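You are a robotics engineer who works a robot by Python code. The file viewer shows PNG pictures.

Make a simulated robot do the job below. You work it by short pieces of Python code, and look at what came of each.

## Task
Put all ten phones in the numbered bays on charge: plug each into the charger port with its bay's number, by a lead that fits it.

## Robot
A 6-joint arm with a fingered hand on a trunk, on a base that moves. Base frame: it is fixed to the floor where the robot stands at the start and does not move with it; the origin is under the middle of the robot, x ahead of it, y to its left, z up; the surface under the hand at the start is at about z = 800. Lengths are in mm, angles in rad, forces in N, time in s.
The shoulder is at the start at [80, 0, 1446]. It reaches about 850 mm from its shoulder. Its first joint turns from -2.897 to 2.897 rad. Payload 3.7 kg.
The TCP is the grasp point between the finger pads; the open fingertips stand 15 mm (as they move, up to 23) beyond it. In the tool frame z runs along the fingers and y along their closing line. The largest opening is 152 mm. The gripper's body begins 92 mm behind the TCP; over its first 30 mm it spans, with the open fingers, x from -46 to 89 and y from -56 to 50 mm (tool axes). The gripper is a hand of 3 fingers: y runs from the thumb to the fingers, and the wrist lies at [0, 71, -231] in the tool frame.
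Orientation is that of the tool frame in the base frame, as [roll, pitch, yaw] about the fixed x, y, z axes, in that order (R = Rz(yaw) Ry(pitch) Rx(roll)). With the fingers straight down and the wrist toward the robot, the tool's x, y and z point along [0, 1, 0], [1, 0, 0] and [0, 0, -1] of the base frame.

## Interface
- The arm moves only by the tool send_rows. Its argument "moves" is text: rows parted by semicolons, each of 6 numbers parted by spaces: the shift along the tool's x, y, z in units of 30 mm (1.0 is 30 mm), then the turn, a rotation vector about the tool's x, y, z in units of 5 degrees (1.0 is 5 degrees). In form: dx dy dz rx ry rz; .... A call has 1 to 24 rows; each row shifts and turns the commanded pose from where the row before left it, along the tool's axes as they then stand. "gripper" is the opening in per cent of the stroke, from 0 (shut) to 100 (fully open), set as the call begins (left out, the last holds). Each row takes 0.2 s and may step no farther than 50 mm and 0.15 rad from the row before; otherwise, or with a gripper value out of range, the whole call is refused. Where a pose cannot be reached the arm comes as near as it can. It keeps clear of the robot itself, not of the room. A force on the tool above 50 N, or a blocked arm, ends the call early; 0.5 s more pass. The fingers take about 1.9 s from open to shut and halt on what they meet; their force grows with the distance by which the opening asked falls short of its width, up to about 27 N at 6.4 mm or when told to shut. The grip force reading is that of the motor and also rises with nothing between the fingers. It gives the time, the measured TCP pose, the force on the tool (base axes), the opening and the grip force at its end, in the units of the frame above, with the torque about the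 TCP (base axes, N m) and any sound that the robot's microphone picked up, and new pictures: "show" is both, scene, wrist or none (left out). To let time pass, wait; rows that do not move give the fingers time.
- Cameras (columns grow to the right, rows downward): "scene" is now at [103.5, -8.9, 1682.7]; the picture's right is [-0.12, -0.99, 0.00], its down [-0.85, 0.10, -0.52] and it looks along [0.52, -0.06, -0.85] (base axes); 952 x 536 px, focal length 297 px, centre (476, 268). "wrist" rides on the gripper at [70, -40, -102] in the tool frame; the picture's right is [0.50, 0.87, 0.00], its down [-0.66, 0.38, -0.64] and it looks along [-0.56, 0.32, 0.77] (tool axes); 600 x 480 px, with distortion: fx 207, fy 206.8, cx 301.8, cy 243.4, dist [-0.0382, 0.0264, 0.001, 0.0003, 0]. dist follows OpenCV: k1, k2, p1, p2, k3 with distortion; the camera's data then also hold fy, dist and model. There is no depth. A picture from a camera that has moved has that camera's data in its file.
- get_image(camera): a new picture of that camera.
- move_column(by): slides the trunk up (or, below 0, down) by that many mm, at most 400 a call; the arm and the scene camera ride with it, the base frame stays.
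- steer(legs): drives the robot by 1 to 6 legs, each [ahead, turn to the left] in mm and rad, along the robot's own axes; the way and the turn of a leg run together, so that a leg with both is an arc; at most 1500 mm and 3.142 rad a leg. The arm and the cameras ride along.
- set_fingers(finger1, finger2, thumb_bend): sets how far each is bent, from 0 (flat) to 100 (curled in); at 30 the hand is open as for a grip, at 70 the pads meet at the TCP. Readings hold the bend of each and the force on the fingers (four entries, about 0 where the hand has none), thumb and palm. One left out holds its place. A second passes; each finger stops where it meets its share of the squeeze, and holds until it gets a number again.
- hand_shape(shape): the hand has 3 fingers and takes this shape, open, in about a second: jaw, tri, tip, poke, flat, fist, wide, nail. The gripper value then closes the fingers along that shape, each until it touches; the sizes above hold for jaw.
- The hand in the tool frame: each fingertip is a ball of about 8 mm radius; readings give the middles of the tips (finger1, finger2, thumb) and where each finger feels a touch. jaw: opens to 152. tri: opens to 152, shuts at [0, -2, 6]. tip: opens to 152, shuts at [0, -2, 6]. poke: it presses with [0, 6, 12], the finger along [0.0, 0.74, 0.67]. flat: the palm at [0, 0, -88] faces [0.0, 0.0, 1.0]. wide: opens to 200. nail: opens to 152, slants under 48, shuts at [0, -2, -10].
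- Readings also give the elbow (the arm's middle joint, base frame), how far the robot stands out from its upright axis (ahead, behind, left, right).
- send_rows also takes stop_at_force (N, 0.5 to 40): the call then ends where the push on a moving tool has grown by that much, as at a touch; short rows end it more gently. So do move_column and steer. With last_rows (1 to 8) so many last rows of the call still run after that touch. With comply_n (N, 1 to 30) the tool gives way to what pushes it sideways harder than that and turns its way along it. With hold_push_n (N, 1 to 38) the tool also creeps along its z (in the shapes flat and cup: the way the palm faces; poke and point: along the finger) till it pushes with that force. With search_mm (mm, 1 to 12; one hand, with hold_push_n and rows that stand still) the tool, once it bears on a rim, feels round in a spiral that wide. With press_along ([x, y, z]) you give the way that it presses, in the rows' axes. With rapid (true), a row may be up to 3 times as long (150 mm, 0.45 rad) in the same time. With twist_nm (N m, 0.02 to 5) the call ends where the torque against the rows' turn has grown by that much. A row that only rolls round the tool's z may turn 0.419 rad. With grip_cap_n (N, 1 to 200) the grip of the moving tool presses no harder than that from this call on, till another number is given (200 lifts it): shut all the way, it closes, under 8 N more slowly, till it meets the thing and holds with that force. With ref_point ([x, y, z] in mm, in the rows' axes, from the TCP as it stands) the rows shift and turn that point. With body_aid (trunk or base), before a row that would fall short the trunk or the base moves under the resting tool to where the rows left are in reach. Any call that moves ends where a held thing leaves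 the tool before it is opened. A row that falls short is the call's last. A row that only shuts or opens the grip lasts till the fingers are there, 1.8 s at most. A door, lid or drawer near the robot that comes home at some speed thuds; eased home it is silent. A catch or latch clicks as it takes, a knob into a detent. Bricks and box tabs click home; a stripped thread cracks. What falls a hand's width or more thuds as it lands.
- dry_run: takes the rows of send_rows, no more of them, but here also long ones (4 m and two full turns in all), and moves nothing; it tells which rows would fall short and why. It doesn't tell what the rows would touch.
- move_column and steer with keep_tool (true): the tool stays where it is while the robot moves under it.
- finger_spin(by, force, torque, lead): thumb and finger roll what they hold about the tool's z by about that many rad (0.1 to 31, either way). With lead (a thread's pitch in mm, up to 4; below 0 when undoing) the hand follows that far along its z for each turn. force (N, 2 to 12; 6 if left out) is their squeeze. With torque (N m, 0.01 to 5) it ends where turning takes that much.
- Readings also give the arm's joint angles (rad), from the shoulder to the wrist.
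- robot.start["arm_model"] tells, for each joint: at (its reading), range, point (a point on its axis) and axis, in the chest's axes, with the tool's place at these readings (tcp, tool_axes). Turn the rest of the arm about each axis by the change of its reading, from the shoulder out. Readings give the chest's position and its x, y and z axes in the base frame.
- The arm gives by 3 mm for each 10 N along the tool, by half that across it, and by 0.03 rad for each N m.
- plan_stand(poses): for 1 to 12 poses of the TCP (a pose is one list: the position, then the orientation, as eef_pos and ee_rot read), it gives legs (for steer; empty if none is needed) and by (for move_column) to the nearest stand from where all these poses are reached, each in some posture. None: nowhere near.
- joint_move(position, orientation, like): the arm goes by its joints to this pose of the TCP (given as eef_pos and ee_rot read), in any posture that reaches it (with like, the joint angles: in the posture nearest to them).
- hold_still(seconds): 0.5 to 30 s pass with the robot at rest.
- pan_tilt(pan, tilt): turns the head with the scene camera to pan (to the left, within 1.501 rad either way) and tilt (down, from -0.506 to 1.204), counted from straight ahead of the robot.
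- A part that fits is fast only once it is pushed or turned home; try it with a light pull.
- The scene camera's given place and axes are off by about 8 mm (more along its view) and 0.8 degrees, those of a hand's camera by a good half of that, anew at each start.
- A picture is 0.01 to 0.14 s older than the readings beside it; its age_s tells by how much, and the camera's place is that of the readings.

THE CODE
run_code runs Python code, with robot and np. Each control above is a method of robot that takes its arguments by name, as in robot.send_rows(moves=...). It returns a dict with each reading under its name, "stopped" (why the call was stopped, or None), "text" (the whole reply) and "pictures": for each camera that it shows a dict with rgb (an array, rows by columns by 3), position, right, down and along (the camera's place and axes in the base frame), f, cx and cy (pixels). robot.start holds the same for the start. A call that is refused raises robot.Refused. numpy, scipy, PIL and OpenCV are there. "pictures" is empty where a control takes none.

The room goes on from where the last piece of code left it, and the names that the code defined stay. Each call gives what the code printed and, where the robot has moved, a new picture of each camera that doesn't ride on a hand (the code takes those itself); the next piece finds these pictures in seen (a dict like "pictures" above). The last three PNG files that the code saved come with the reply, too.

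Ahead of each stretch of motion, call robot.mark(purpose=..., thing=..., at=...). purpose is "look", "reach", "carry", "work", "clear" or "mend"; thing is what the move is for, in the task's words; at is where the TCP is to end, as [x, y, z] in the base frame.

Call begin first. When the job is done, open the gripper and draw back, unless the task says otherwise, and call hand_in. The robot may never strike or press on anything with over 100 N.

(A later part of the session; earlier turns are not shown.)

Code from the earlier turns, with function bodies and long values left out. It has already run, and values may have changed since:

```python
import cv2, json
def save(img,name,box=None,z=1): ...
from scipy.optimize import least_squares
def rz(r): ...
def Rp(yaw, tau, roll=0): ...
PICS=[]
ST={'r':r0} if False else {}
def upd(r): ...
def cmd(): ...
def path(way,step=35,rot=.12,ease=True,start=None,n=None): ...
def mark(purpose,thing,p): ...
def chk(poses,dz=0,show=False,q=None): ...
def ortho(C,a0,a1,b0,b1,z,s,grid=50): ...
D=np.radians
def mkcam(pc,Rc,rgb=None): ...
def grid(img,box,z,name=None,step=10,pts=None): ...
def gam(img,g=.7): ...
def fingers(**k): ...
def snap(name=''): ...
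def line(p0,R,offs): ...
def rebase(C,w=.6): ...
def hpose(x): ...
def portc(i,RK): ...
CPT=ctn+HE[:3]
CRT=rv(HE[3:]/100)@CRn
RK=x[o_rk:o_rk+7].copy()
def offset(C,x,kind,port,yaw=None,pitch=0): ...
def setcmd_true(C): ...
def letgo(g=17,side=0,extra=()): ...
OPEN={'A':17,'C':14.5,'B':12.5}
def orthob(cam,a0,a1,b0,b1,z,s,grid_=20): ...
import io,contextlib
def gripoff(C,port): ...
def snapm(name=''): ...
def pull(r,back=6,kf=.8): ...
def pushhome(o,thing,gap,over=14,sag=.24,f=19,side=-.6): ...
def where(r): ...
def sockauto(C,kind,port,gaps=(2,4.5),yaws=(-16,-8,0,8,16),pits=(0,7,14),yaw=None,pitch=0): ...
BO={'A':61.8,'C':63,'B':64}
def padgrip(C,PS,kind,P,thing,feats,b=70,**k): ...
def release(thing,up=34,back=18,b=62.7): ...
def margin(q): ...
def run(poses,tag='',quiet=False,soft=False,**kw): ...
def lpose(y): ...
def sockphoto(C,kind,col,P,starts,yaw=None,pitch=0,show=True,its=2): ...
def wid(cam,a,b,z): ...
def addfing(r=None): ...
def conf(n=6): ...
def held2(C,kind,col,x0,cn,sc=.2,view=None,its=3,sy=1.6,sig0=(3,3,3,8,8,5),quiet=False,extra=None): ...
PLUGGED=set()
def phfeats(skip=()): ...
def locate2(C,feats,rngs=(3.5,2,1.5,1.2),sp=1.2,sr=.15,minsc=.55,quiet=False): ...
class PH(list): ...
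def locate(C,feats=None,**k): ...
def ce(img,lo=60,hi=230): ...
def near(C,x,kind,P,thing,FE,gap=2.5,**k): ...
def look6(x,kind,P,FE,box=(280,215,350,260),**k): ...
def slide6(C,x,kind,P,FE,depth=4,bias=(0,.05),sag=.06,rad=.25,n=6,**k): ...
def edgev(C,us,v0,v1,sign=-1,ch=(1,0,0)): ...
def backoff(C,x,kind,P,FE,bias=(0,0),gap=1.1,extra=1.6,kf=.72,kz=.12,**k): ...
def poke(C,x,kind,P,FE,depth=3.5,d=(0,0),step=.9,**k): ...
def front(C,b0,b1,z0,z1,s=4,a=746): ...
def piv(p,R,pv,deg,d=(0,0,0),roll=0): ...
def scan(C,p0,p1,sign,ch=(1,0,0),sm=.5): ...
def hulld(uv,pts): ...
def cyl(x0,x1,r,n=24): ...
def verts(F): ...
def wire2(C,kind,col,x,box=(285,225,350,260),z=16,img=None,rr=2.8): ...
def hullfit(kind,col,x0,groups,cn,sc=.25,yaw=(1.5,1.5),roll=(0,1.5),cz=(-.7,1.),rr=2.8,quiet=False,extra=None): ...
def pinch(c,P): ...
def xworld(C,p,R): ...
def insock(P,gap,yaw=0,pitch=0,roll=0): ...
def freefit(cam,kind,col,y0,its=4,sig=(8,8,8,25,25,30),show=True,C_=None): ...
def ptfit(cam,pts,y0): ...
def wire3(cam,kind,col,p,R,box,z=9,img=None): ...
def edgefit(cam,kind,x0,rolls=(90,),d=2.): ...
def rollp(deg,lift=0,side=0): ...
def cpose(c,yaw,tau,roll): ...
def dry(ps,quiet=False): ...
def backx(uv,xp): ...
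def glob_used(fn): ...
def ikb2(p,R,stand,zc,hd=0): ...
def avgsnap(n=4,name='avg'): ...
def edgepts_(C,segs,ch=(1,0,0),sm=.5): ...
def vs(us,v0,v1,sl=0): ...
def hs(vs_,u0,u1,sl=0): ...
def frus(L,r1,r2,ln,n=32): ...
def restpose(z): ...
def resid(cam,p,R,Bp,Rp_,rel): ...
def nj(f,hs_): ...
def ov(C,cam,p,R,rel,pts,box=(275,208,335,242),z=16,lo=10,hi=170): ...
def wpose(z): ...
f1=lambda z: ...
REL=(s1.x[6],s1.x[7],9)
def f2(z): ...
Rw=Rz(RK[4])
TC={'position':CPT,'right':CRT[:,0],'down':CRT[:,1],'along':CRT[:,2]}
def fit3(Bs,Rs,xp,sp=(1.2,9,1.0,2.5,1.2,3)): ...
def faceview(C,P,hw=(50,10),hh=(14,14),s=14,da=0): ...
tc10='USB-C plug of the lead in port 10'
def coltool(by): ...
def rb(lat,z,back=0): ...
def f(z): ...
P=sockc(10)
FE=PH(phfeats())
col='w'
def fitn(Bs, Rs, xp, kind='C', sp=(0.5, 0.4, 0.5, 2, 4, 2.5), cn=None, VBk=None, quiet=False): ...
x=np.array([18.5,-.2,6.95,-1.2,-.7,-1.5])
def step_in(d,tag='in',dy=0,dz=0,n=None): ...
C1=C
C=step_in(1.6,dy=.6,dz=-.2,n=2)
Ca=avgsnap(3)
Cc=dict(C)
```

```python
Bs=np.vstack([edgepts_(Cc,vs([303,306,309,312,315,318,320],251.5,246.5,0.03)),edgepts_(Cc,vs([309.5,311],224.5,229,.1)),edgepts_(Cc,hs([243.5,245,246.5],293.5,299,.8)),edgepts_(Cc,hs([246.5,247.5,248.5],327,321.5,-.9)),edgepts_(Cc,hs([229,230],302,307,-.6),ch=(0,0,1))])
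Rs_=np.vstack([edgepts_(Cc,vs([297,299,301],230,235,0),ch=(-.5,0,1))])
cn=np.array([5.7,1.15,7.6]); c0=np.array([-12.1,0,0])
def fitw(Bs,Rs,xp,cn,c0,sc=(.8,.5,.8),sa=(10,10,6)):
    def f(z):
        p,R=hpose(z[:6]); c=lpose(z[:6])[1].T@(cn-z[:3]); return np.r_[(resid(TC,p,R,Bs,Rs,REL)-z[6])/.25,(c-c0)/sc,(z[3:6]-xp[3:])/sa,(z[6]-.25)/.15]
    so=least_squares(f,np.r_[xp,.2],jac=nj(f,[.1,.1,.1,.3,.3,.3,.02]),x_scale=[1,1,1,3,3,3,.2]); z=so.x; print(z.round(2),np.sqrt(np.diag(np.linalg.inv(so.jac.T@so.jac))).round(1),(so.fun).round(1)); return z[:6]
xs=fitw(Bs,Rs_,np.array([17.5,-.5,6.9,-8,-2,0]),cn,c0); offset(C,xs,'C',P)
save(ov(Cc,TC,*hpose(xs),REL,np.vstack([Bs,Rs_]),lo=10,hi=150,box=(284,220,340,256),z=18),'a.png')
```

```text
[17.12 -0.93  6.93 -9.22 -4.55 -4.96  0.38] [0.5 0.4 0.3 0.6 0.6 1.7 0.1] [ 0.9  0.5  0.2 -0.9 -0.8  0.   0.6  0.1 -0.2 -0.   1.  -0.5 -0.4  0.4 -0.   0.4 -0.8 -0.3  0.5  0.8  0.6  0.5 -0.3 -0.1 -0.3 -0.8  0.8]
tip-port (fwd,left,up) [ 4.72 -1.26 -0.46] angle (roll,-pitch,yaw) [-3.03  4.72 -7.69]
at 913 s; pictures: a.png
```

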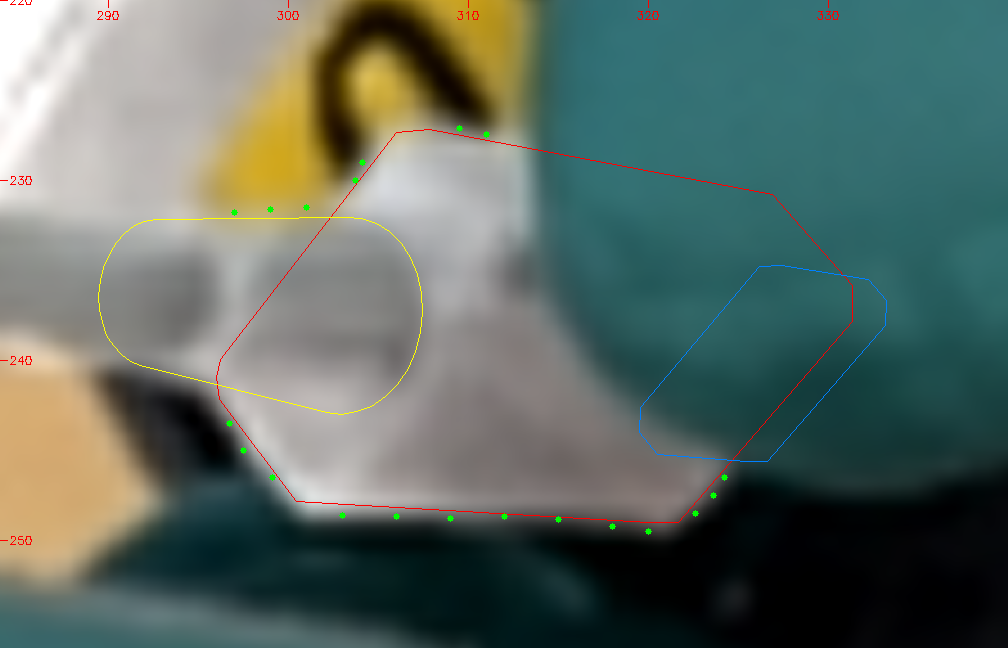

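```python
p,R=cmd(); mark('clear',tc10,p+[-17,0,29]); d=np.array([-5.2,-1.4,-1.2])
r=run(line(p,R,[Rw@(d*s) for s in (.5,1,1)]),'unload',quiet=True); where(r); print(r['finger forces'][:2])
Cu=snapm('unload'); locate(Cu,FE,quiet=True); offset(Cu,xs,'C',P)
letgo(OPEN['C']); r=fingers(finger1=BO['C'],finger2=BO['C'],thumb_bend=100)
if max(r['bend'][:2])>BO['C']+1.7: r=upd(robot.hold_still(seconds=.6)); print(r['bend'],rz(r))
C=snap('hang'); locate(C,FE); y,PS=sockauto(C,'C',P,gaps=(1.5,3),yaws=(-8,-3,3),pits=(-3,3))
save(np.hstack([ov(Cu,TC,*hpose(xs),REL,[],lo=10,hi=150,box=(284,220,340,256),z=14),cv2.resize(gam(C['rgb'],.8),(630,504),interpolation=cv2.INTER_CUBIC)]),'b.png')
```

```text
F [-0.93  0.59  0.6 ] T [-0.02  0.    0.07] acts at y,z [70. -4.]
[15.2, 13.6]
tip-port (fwd,left,up) [ 4.16 -2.36 -1.12] angle (roll,-pitch,yaw) [-3.15  4.42 -7.53]
let go t 915.0 stop None p [714.18 260.94 927.3 ] err [-1.25 -1.27 -0.29] rerr [-0.08 -0.1   0.12] F [-0.85  0.53 -0.1 ] ff [0.0, 0.1, 0.0, 0.0, 0.0, 0.0] zc 1467.1
fingers None [67.0, 67.0, 99.0] [(15.6, 1.8), (16.1, 1.9), (-28.7, -36.9)] [0.0, 0.1, 0.0, 0.0, 0.1, 0.1]
[63.0, 63.0, 99.0] [(20.8, 6.8), (22.4, 6.8), (-28.9, -39.4)]
locate2 [ 0.33  0.71 -0.11  0.07  0.09  0.07] sd [0.08 0.04 0.05] med 0.26 [('L4', 36), ('S4', 20), ('L5', 22), ('S5', 16), ('L9', 36), ('S9', 16), ('L10', 20), ('D7', 32), ('D8', 53), ('D9', 52), ('D10', 78)]
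[(np.float64(56.3), [2.6, -0.1, -3.3, -0.2, 0.1, 0.1]), (np.float64(56.0), [2.5, -0.1, -3.1, -0.2, 0.1, 0.4]), (np.float64(56.0), [2.7, -0.4, -3.5, -0.2, 0.1, 0.2])]
at 917 s; pictures: scene, a.png, b.png
```

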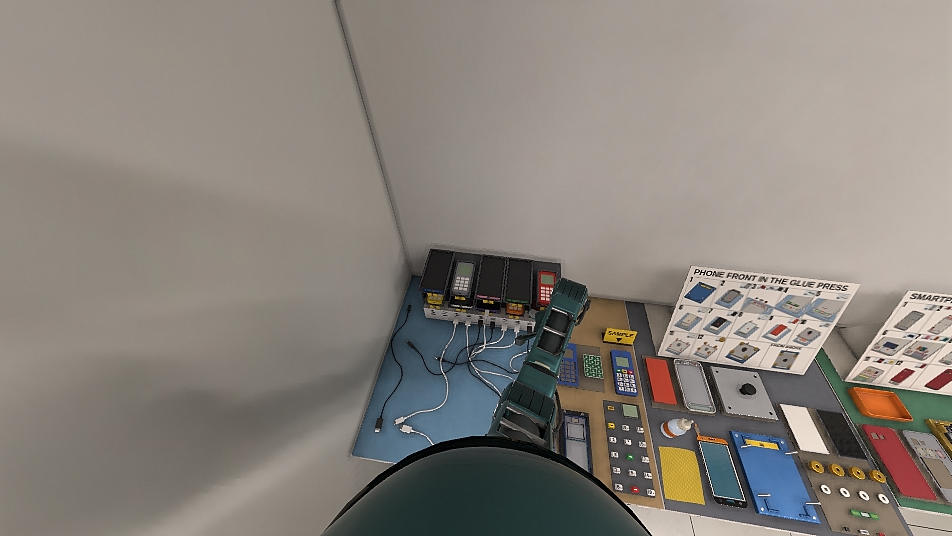

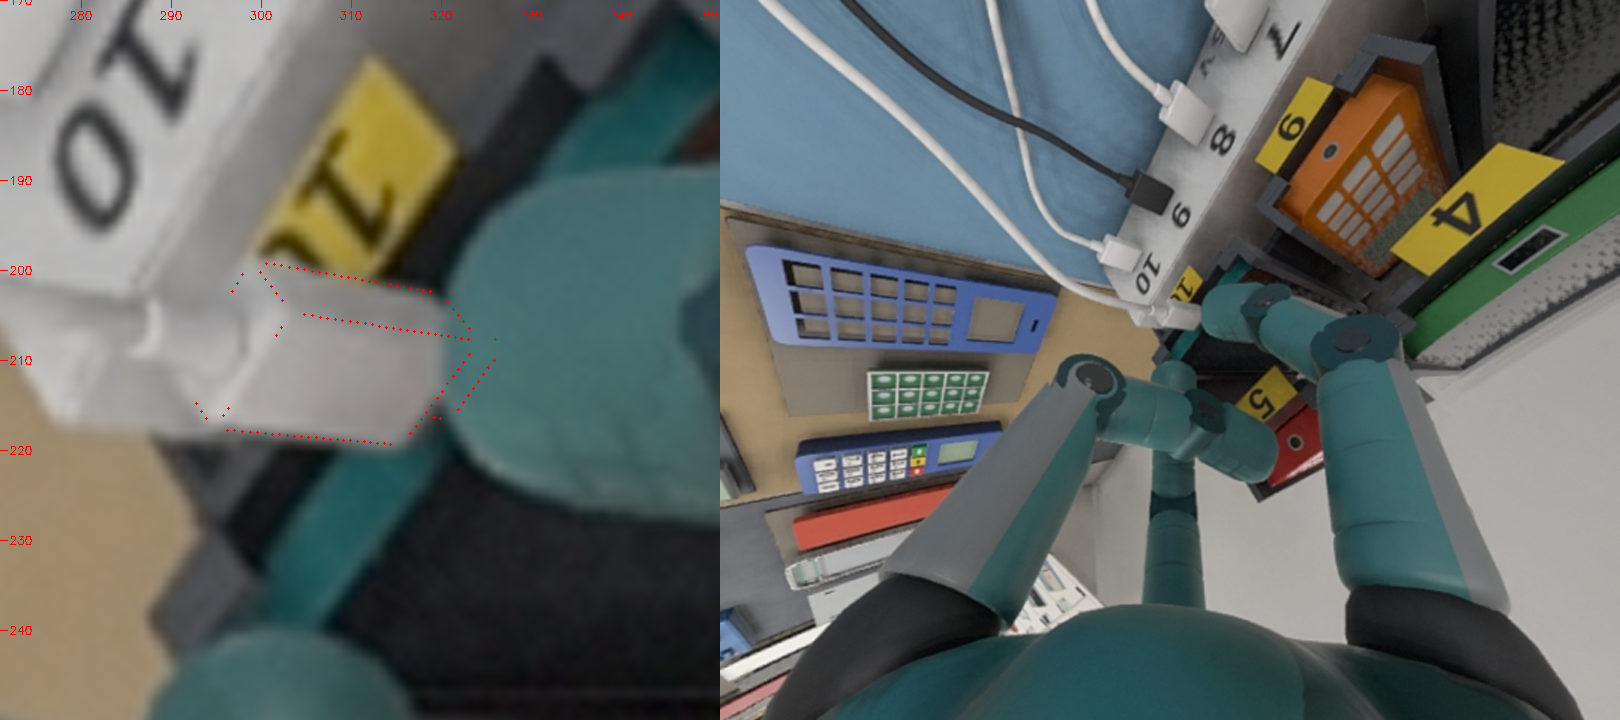

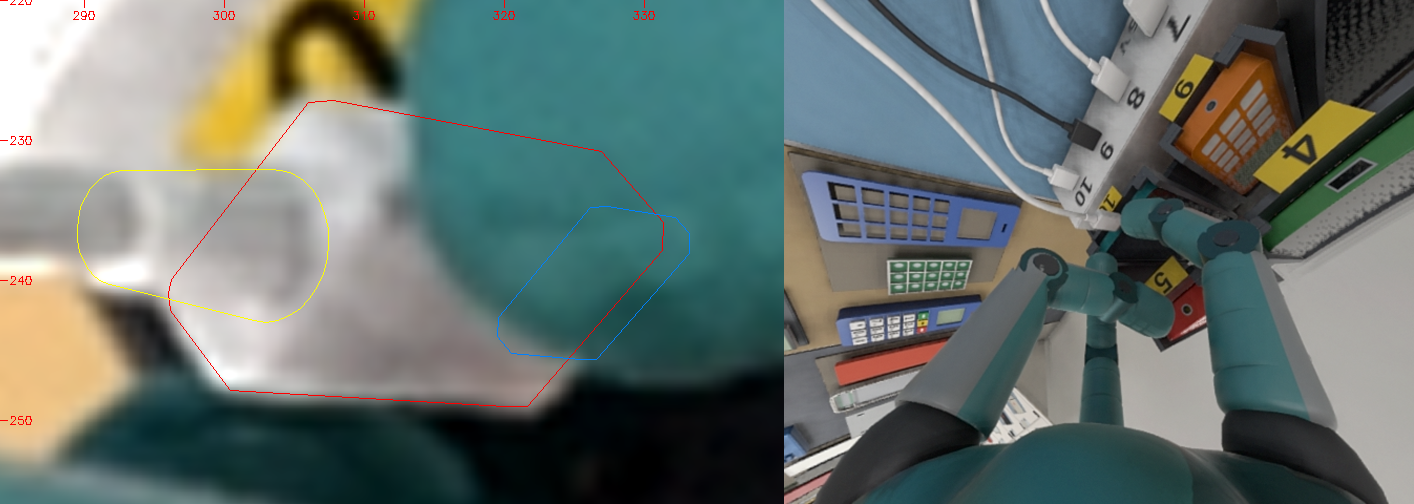

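```python
def seatp(C,PS,kind,col,P,thing,FE,gap,sag=.17,over=11,back=4.5,f=15,b=71):
    C,o=padgrip(C,PS,kind,P,thing,FE,b=b)
    if o is None: save(gam(C['rgb'],.8),'a.png',z=2); return C,o,False
    if abs(o[2])>3 or abs(o[1])>3: save(gam(C['rgb'],.8),'a.png',z=2); return C,o,False
    setcmd_true(C); r=pushhome(o,thing,gap,side=0,sag=sag,over=over,f=f)
    C=snapm('pads'); locate(C,FE,quiet=True); o2=gripoff(C,P); print('grip now',o2,'moved',o2-o); save(gam(C['rgb'],.8),'a.png',z=2)
    if r.get('heard')=='snap': r=pull(ST['r'],back,kf=.75); return C,o2,True
    return C,o2,False
C,o,ok=seatp(C,PS,'C',col,P,tc10,FE,gap=2.6); print(ok)
```

```text
to pads t 918.0 stop None p [717.43 264.99 909.4 ] err [0.65 0.57 0.41] rerr [-0.06 -0.23  0.16] F [-1.03  0.79  0.4 ] ff [0.1, 0.1, 0.1, 0.0, 0.1, 0.0] zc 1467.1
locate2 [ 0.12 -0.06 -0.07  0.06  0.03  0.15] sd [0.07 0.04 0.05] med 0.24 [('L4', 27), ('S4', 8), ('L5', 19), ('S5', 13), ('L9', 36), ('S9', 16), ('L10', 12), ('D7', 31), ('D8', 54), ('D9', 52), ('D10', 78)]
landing [0.26 0.15 0.5 ] [0.1, 0.1]
fingers None [66.0, 66.0, 100.0] [(13.6, 8.9), (13.7, 8.5), (-28.9, -39.4)] [7.7, 8.0, 0.0, 0.0, 0.0, 0.0]
[array([10.6,  6.6, -3.5]), array([10.2, -6.1, -4.5])] [ 0.02 -0.07  0.04]
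locate2 [ 0.05 -0.16  0.01  0.06  0.01  0.12] sd [0.09 0.04 0.06] med 0.23 [('L4', 27), ('S4', 8), ('L5', 7), ('L9', 36), ('S9', 16), ('D7', 29), ('D8', 54), ('D9', 52), ('D10', 78)]
grip [-19.26   0.1   -0.81]
{'heard': 'snap'}
push t 920.4 stop None p [722.13 263.39 911.5 ] err [-8.19 -0.68 -1.13] rerr [ 0.03  0.46 -0.2 ] F [-11.29  -0.38  -0.3 ] ff [12.4, 13.3, 0.0, 0.0, 0.0, 0.0] zc 1466.4
heard snap [-11.29  -0.38  -0.3 ] [array([10.3,  6.2, -3.2]), array([10.2, -6.3, -5.1])]
grip now [-13.59  -0.15   1.47] moved [ 5.66 -0.24  2.27]
pull t 921.5 stop None p [718.31 263.18 911.2 ] err [ 0.95 -0.82  0.41] rerr [-0.09 -0.11 -0.03] F [ 2.05 -0.45  0.5 ] ff [8.7, 8.2, 0.0, 0.0, 0.0, 0.0] zc 1466.5
pull force [2.12 0.55 0.4 ] None
True
at 922 s; pictures: scene, a.png
```

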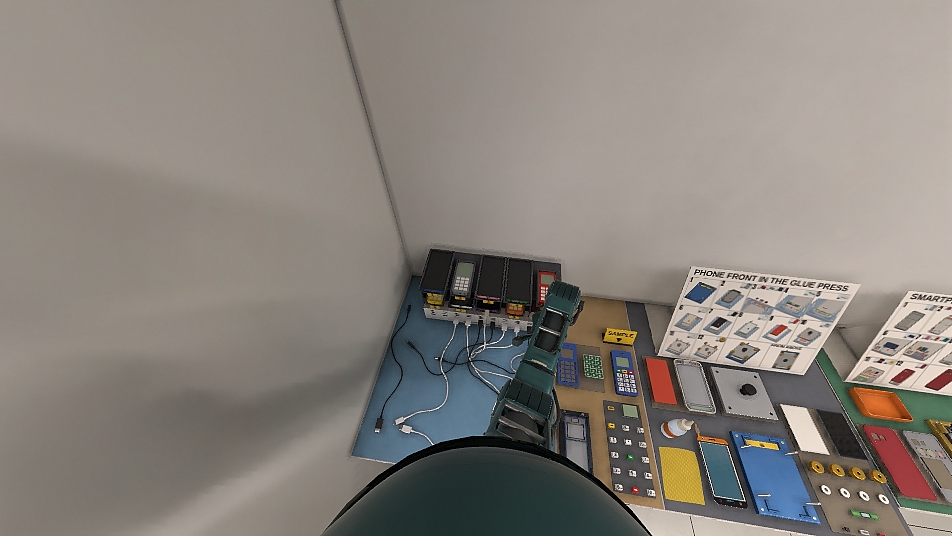

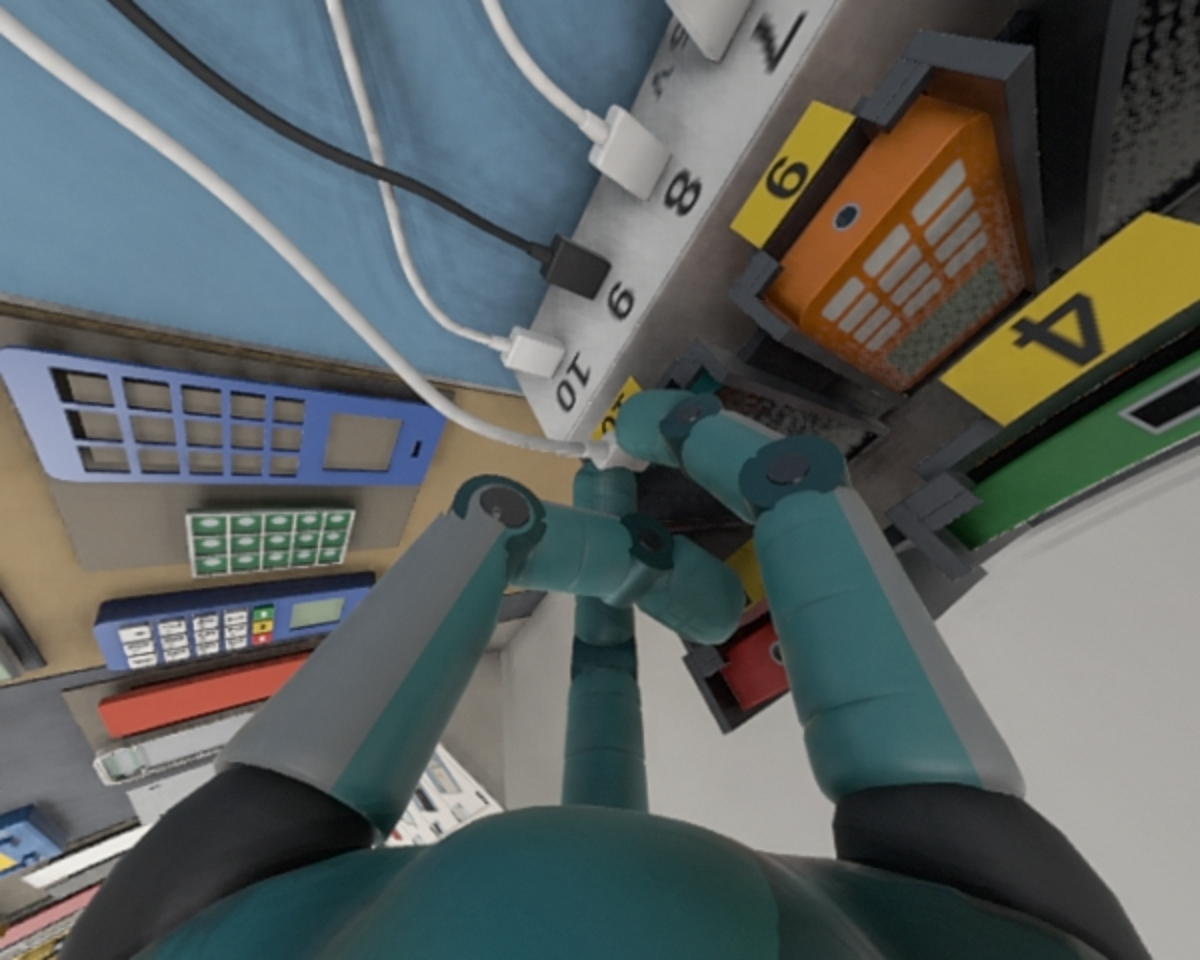

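```python
pre=release(tc10,b=63); r=run(path(pre,step=14),'clear'); C=snap('after'); PLUGGED.add(10); FE=PH(phfeats()); locate(C,FE); setcmd_true(C)
y,PS=sockauto(C,'C',P,gaps=(.3,2),yaws=(-3,3),pits=(-2,2))
for n,cl in ((8,'w'),(9,'k'),(10,'w')):
    with contextlib.redirect_stdout(io.StringIO()): yy,_=sockphoto(C,'A',cl,portc(n,RK),[[.5,0,0,0,0,0],[3,0,2,0,0,0]],show=False)
    print(n,np.round(yy,2))
Sc=robot.get_image(camera='scene')['pictures']['scene']; save(ortho(Sc,340,800,200,740,803,2.2,grid=20),'b.png')
```

```text
fingers None [63.0, 63.0, 100.0] [(22.1, 7.2), (22.1, 7.1), (-29.0, -40.3)] [0.0, 0.0, 0.1, 0.1, 0.1, 0.1]
clear t 924.1 stop None p [699.04 263.92 943.8 ] err [-0.32 -0.26 -0.99] rerr [-0.09  0.06  0.03] F [-0.12  0.34  0.2 ] ff [0.0, 0.0, 0.0, 0.0, 0.0, 0.1] zc 1466.5
locate2 [ 0.43 -0.    0.34  0.05  0.1   0.09] sd [0.09 0.06 0.05] med 0.27 [('L4', 36), ('S4', 20), ('L5', 28), ('S5', 16), ('L9', 36), ('S9', 16), ('L10', 20), ('D7', 31), ('D8', 53), ('D9', 52), ('D10', 77)]
[(np.float64(59.0), [1.4, -1.2, -3.4, -0.0, 0.0, -0.9]), (np.float64(58.6), [1.5, -1.6, -3.6, -0.0, 0.0, -0.6]), (np.float64(58.6), [1.0, -0.6, -2.6, 0.0, 0.0, -0.9])]
8 [ 1.2  -0.24 -2.81  0.12 -0.05 -0.65]
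9 [ 0.24  0.64  3.69  0.2  -0.01 -1.23]
10 [ 1.29 -2.73 -0.99  0.06  0.04 -2.1 ]
at 924 s; pictures: scene, a.png, b.png
```

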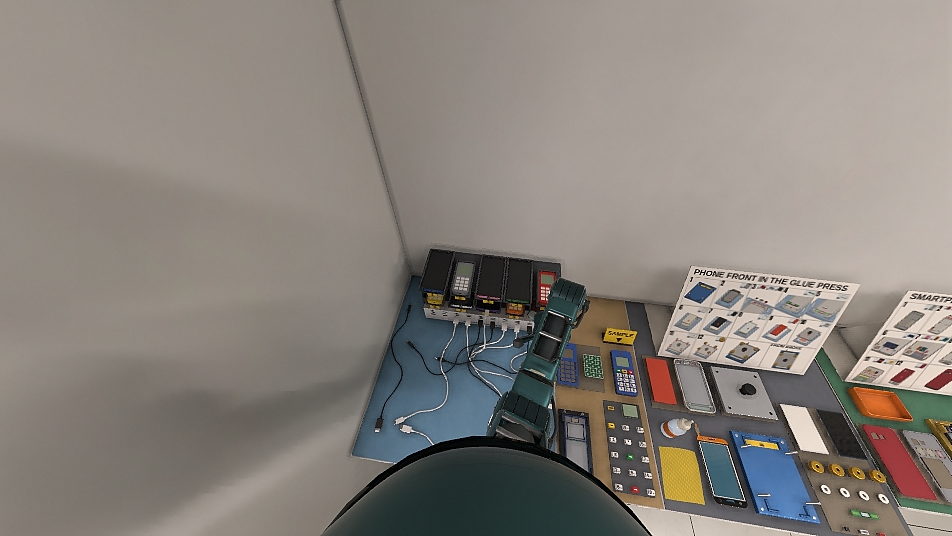

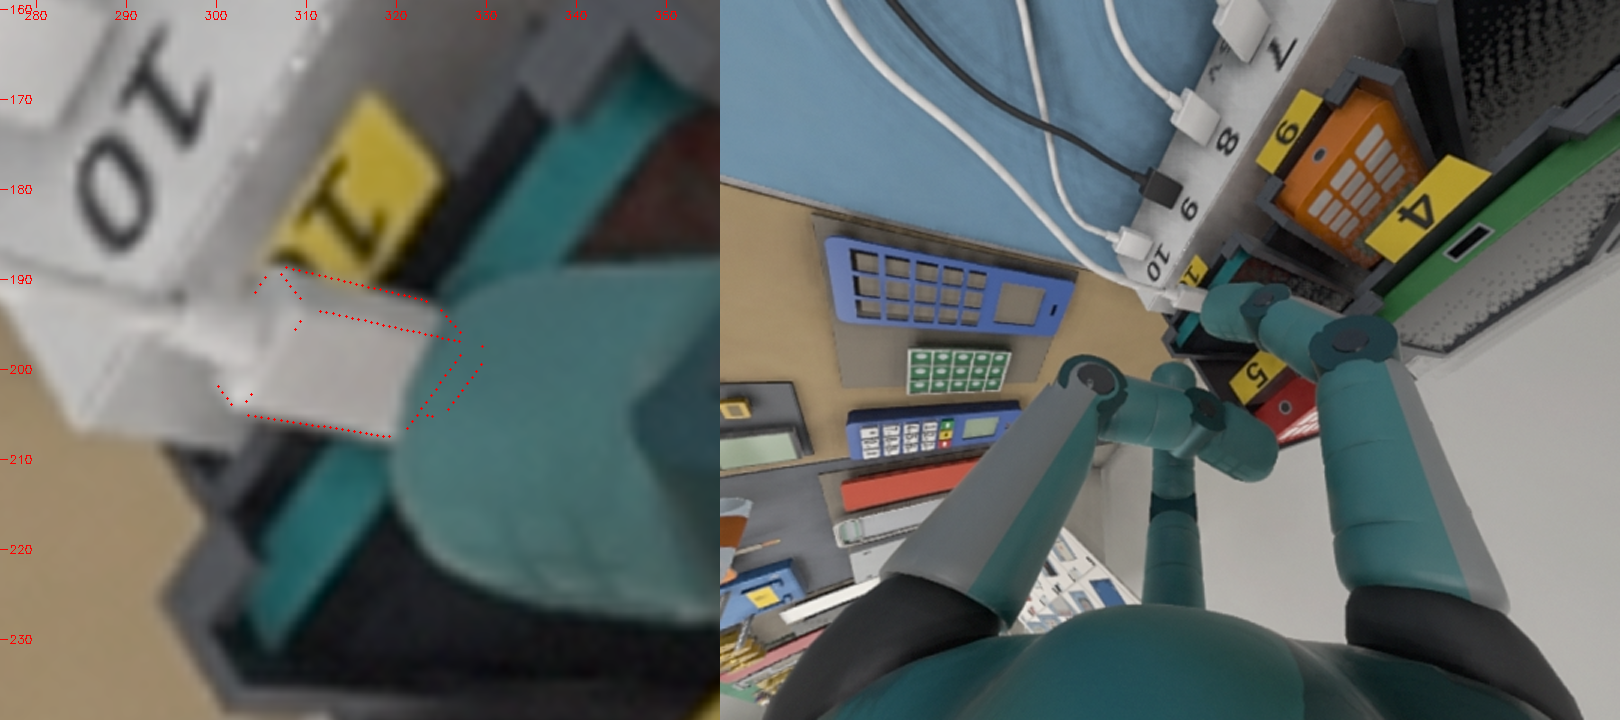

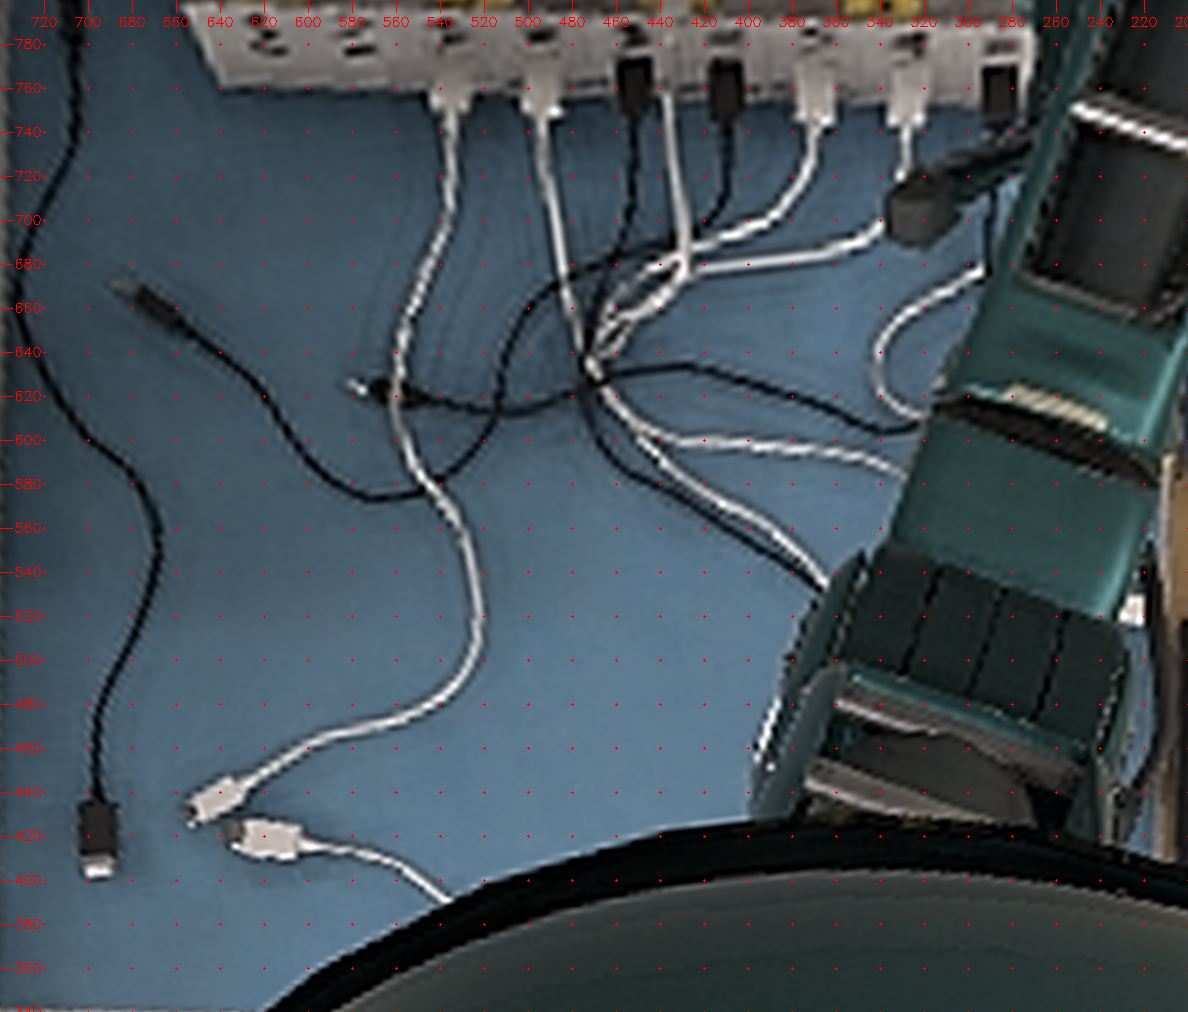

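```python
Cp=[c for c in PICS if c['name']=='pre' and 'cam' in c and c['r']['t']>860][0]; Cup=[c for c in PICS if c['name']=='up'][-1]; Ch=[c for c in PICS if c['name']=='hover' and 882<c['r']['t']<884][0]
save(np.vstack([np.hstack([grid(gam(Cp['rgb'],.7),(50,110,120,160),8),grid(gam(Cp['rgb'],.7),(20,185,90,235),8)]),np.hstack([grid(gam(Cup['rgb'],.7),(95,0,165,50),8),grid(gam(Ch['rgb'],.7),(150,215,220,265),8)])]),'a.png')
```

```text
at 924 s; pictures: a.png
```

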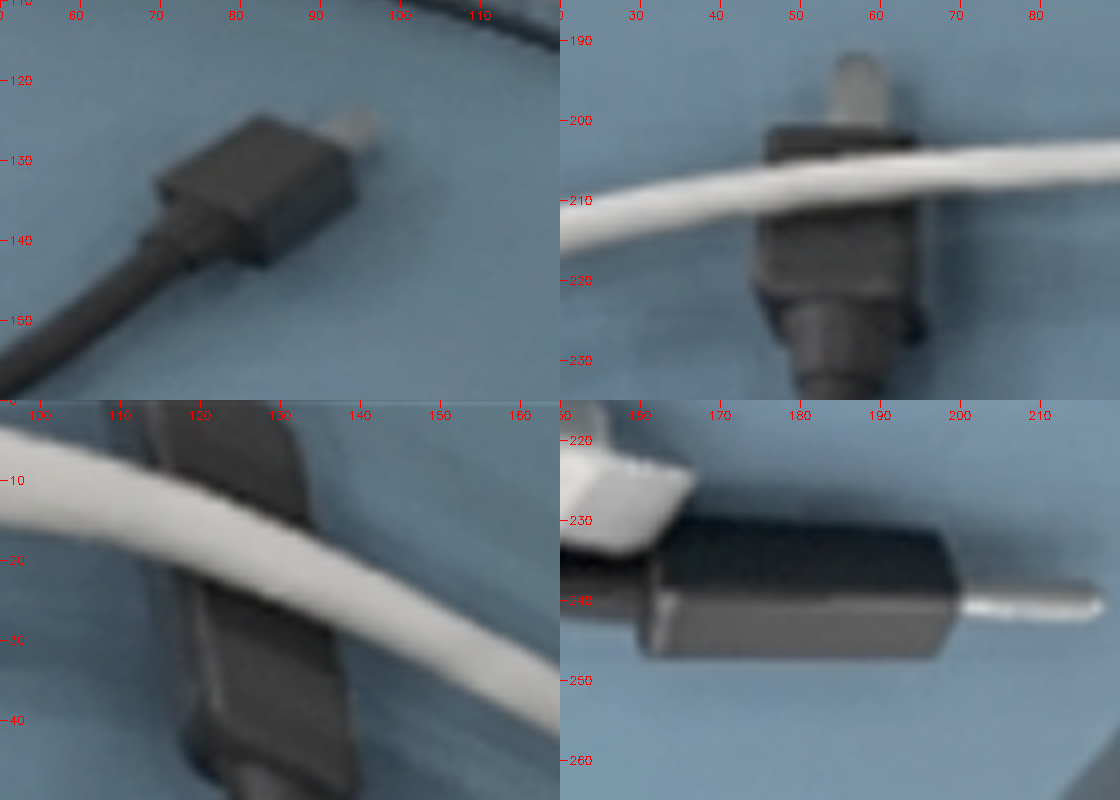

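```python
Cl=[c for c in PICS if c['name']=='pull'][-1]
save(np.vstack([grid(gam(Cup['rgb'],.7),(90,70,330,300),5)]),'a.png'); save(grid(gam(Cl['rgb'],.7),(0,180,260,400),4.6),'b.png')
locate(Cup,PH(phfeats()),quiet=True)
save(np.hstack([orthob(c['cam'],560,750,380,600,807,3.6,20) for c in (Cup,Cp)]),'c.png')
```

```text
at 924 s; pictures: a.png, b.png, c.png
```

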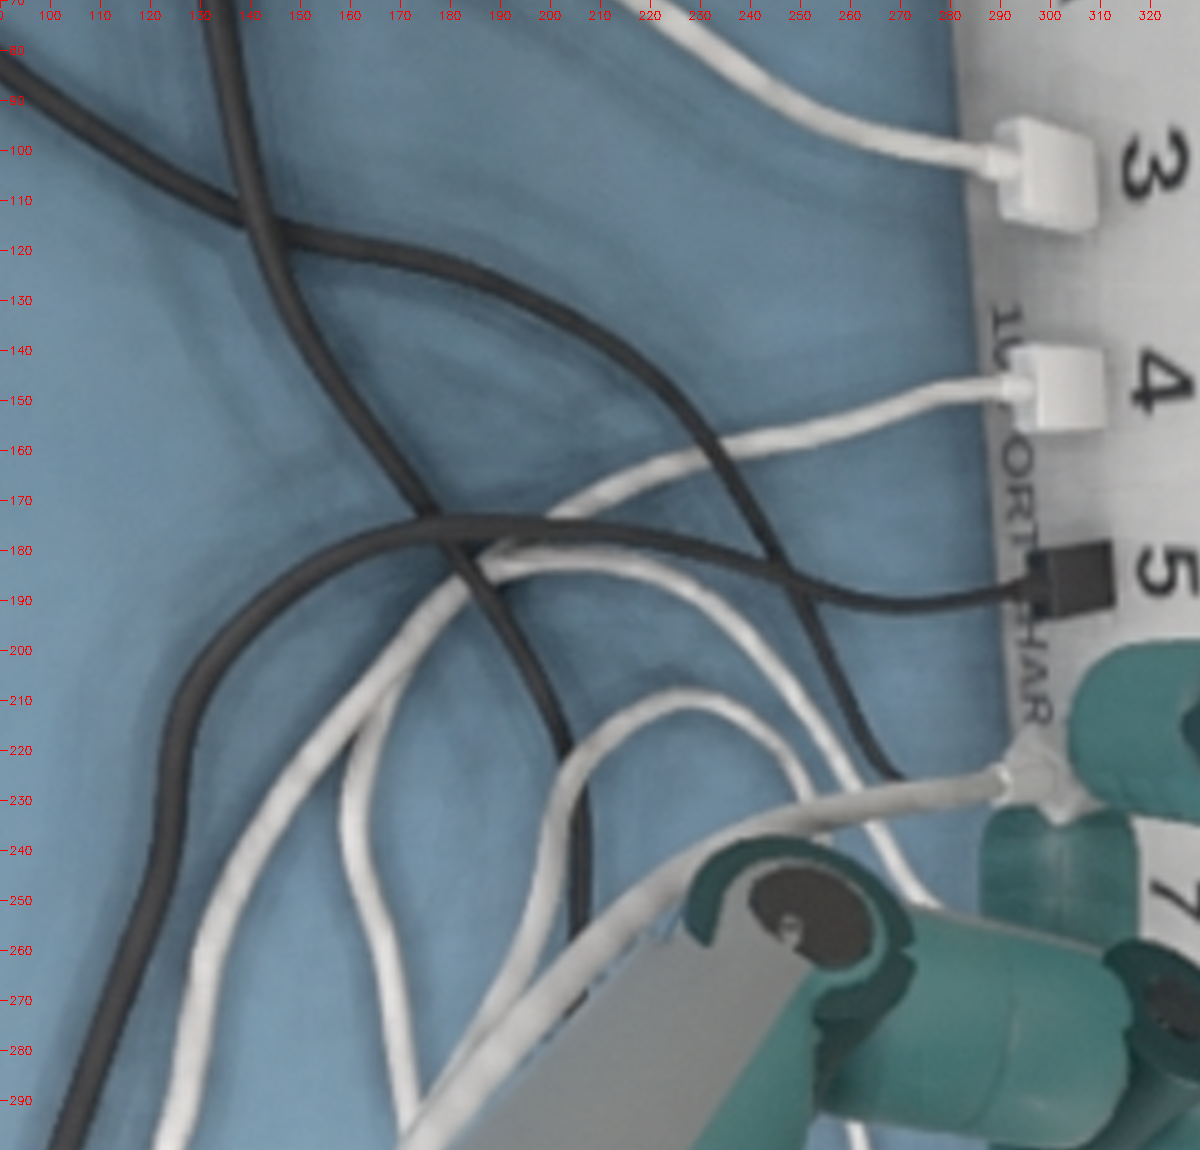

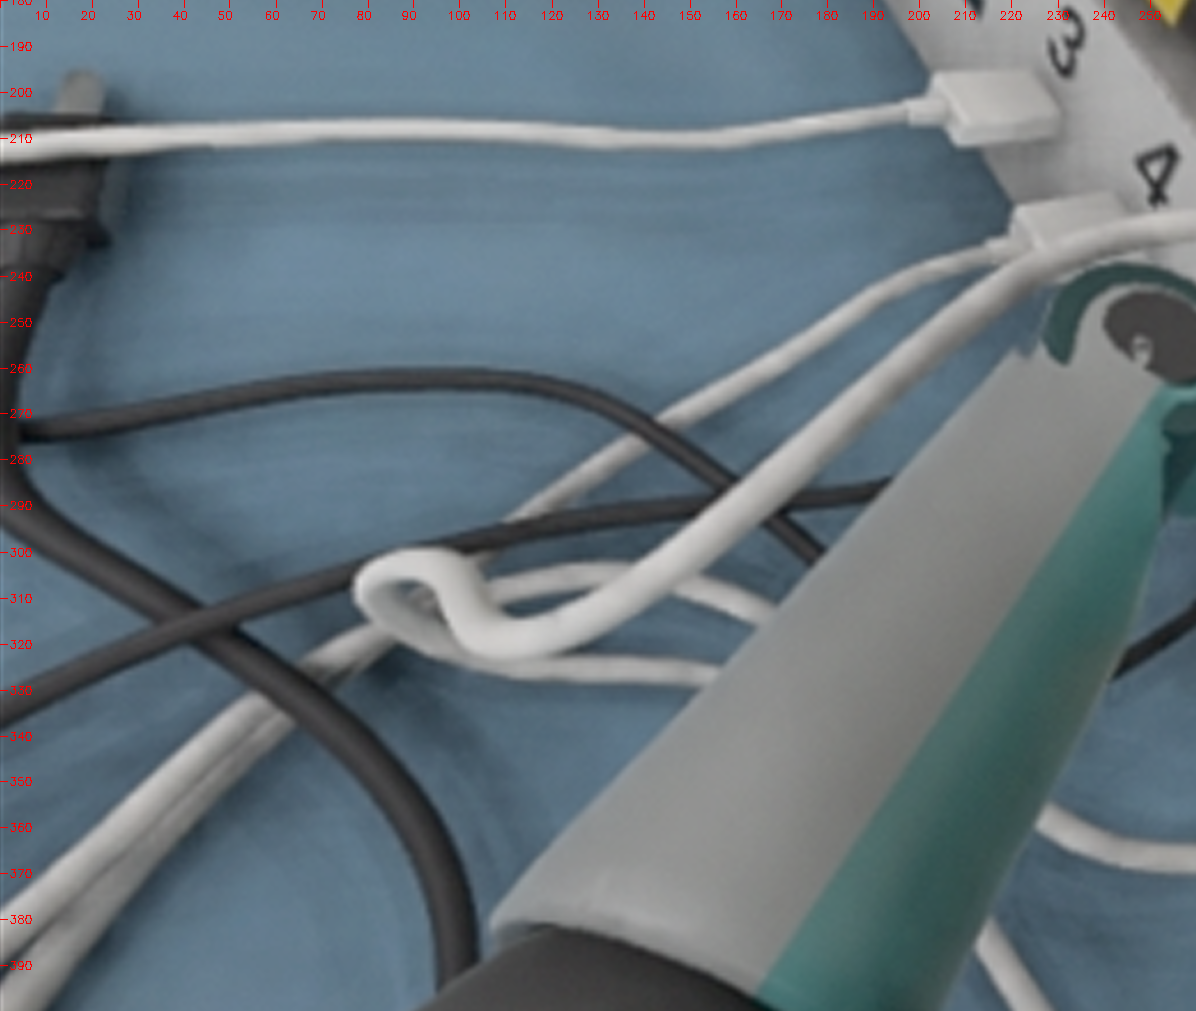

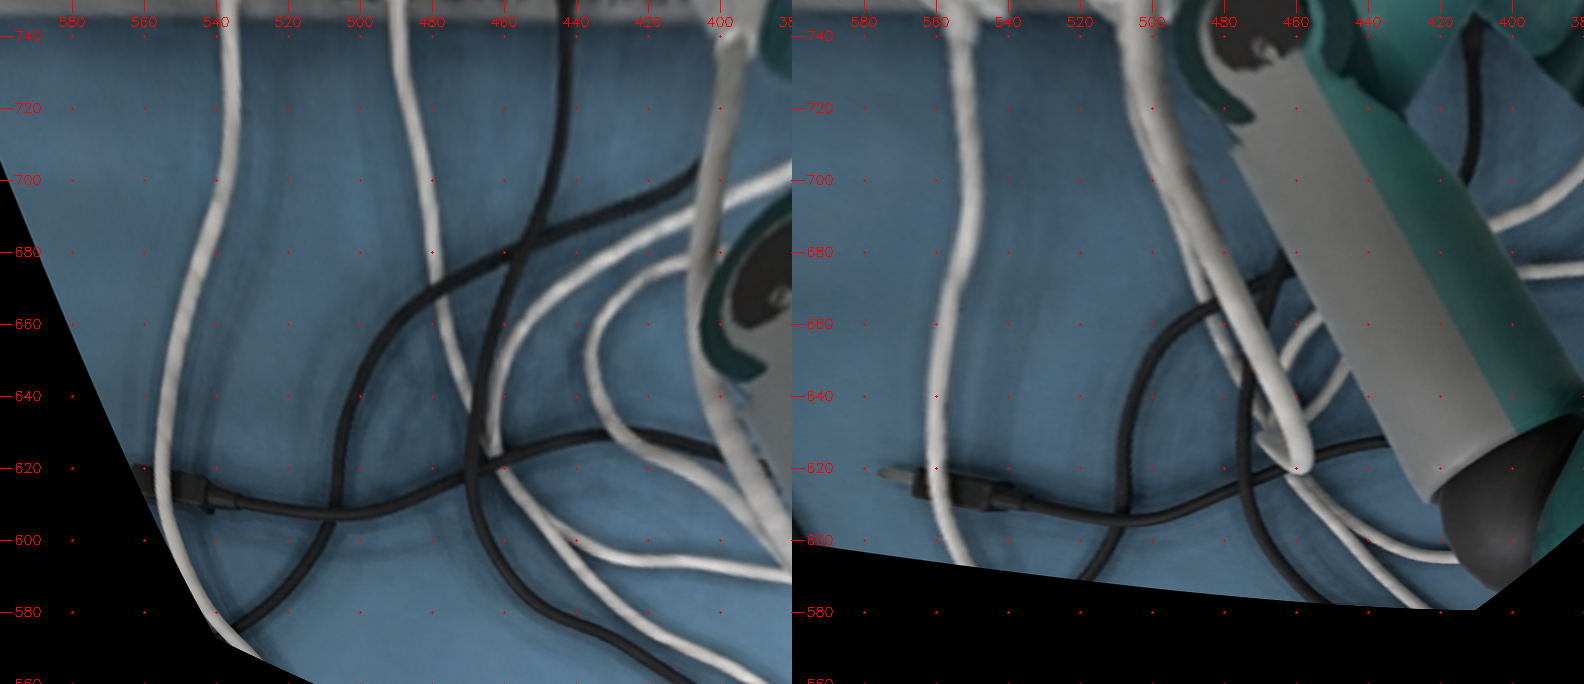

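```python
tb9='barrel plug of the lead in port 9'
def tp(c,yaw,tau,roll=0,t=(0,4.3,6.3)): R=Rp(D(yaw),D(tau),D(roll)); return np.array(c,float)-R@np.array(t),R
W=[tp((660,330,955),18,26),tp((640,430,950),52,20),tp((644,515,915),82,14),tp((646,532,850),85,13)]
ps=path(W,step=42,rot=.13); ps2=path([tp((646,533,813.5),85,13),tp((646,606,813.5),85,16)],step=18,start=ps[-1]); c=chk(ps+ps2); print(len(ps),len(ps2),c[:2])
if c[0]>.05 and dry(ps+ps2[:24-len(ps)]):
    mark('reach','lead 2, lying across the barrel plug of the lead in port 9',tp((646,533,813.5),85,13)[0]); fingers(finger1=69.5,finger2=69.5)
    r=run(ps,'over'); C=snap('hover'); rebase(C,.7); cam=mkcam(cmd()[0]+cmd()[1]@CPT,cmd()[1]@CRT,C['rgb']); C['cam']=cam
    save(np.hstack([orthob(cam,560,720,460,640,807,4.5,20),cv2.resize(gam(C['rgb'],.8),(900,720),interpolation=cv2.INTER_CUBIC)]),'a.png')
```

```text
15 8 (np.float64(0.0), np.float64(0.177))
at 924 s; pictures: none, as the robot has not moved
```

```python
print([round(float(margin(q)),2) for q in c[2]]); print(c[2][[0,3,6,9,12,15,-1]])
for ta in (13,20,28,34):
    print(ta,[ (round(float(ikb2(*tp(cc,85,ta),(172,399),1467,hd=.019)[0]),2)) for cc in ((644,515,915),(646,533,813.5),(646,606,813.5))])
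```

```text
[0.03, 0.0, 0.0, 0.0, 0.0, 0.0, 0.0, 0.0, 0.0, 0.0, 0.04, 0.09, 0.2, 0.31, 0.37, 0.41, 0.45, 0.34, 0.29, 0.23, 0.16, 0.09, 0.05]
[[ 0.33  0.34  0.    1.47 -0.07 -1.98 -0.39]
 [ 0.2   0.24  0.    1.67 -0.17 -2.01 -0.67]
 [ 0.04  0.25  0.    1.66 -0.28 -2.01 -0.91]
 [-0.14  0.28  0.    1.54 -0.37 -2.01 -1.11]
 [-0.3   0.36  0.    1.27 -0.43 -1.81 -1.2 ]
 [-0.33  0.42  0.    0.97 -0.42 -1.6  -1.1 ]
 [-0.46  0.63  0.    0.47 -0.36 -1.34 -0.88]]
13 [0.13, 0.35, -1.0]
20 [0.17, 0.45, 0.19]
28 [0.23, 0.49, 0.32]
34 [0.28, 0.48, 0.35]
at 924 s; pictures: none, as the robot has not moved
```

```python
W=[tp((660,300,935),12,34),tp((610,400,915),46,35),tp((622,505,888),80,27),tp((646,532,850),85,20)]
ps=path(W,step=42,rot=.13); ps2=path([tp((646,533,813.5),85,20),tp((646,604,813.5),85,25)],step=18,start=ps[-1]); c=chk(ps+ps2); print(len(ps),len(ps2),c[:2])
if c[0]>.03 and dry(ps+ps2[:24-len(ps)]):
    mark('reach','lead 2, lying across the barrel plug of the lead in port 9',tp((646,533,813.5),85,20)[0]); fingers(finger1=69.5,finger2=69.5)
    r=run(ps,'over'); C=snap('hover'); rebase(C,.7); cam=mkcam(cmd()[0]+cmd()[1]@CPT,cmd()[1]@CRT,C['rgb']); C['cam']=cam
    save(np.hstack([orthob(cam,560,720,460,640,807,4.5,20),cv2.resize(gam(C['rgb'],.8),(900,720),interpolation=cv2.INTER_CUBIC)]),'a.png')
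```

```text
14 8 (np.float64(0.066), np.float64(0.0))
dry: ok
fingers None [69.0, 69.0, 100.0] [(10.7, 6.5), (10.2, 6.1), (-29.4, -42.3)] [0.0, 0.0, 0.1, 0.0, 0.0, 0.0]
over t 928.6 stop None p [647.54 525.65 852.9 ] err [ 2.08 -0.17 -1.55] rerr [-0.19  0.07 -0.09] F [ 0.36 -0.03  0.1 ] ff [0.0, 0.0, 0.0, 0.0, 0.0, 0.1] zc 1466.5
at 929 s; pictures: scene, a.png
```

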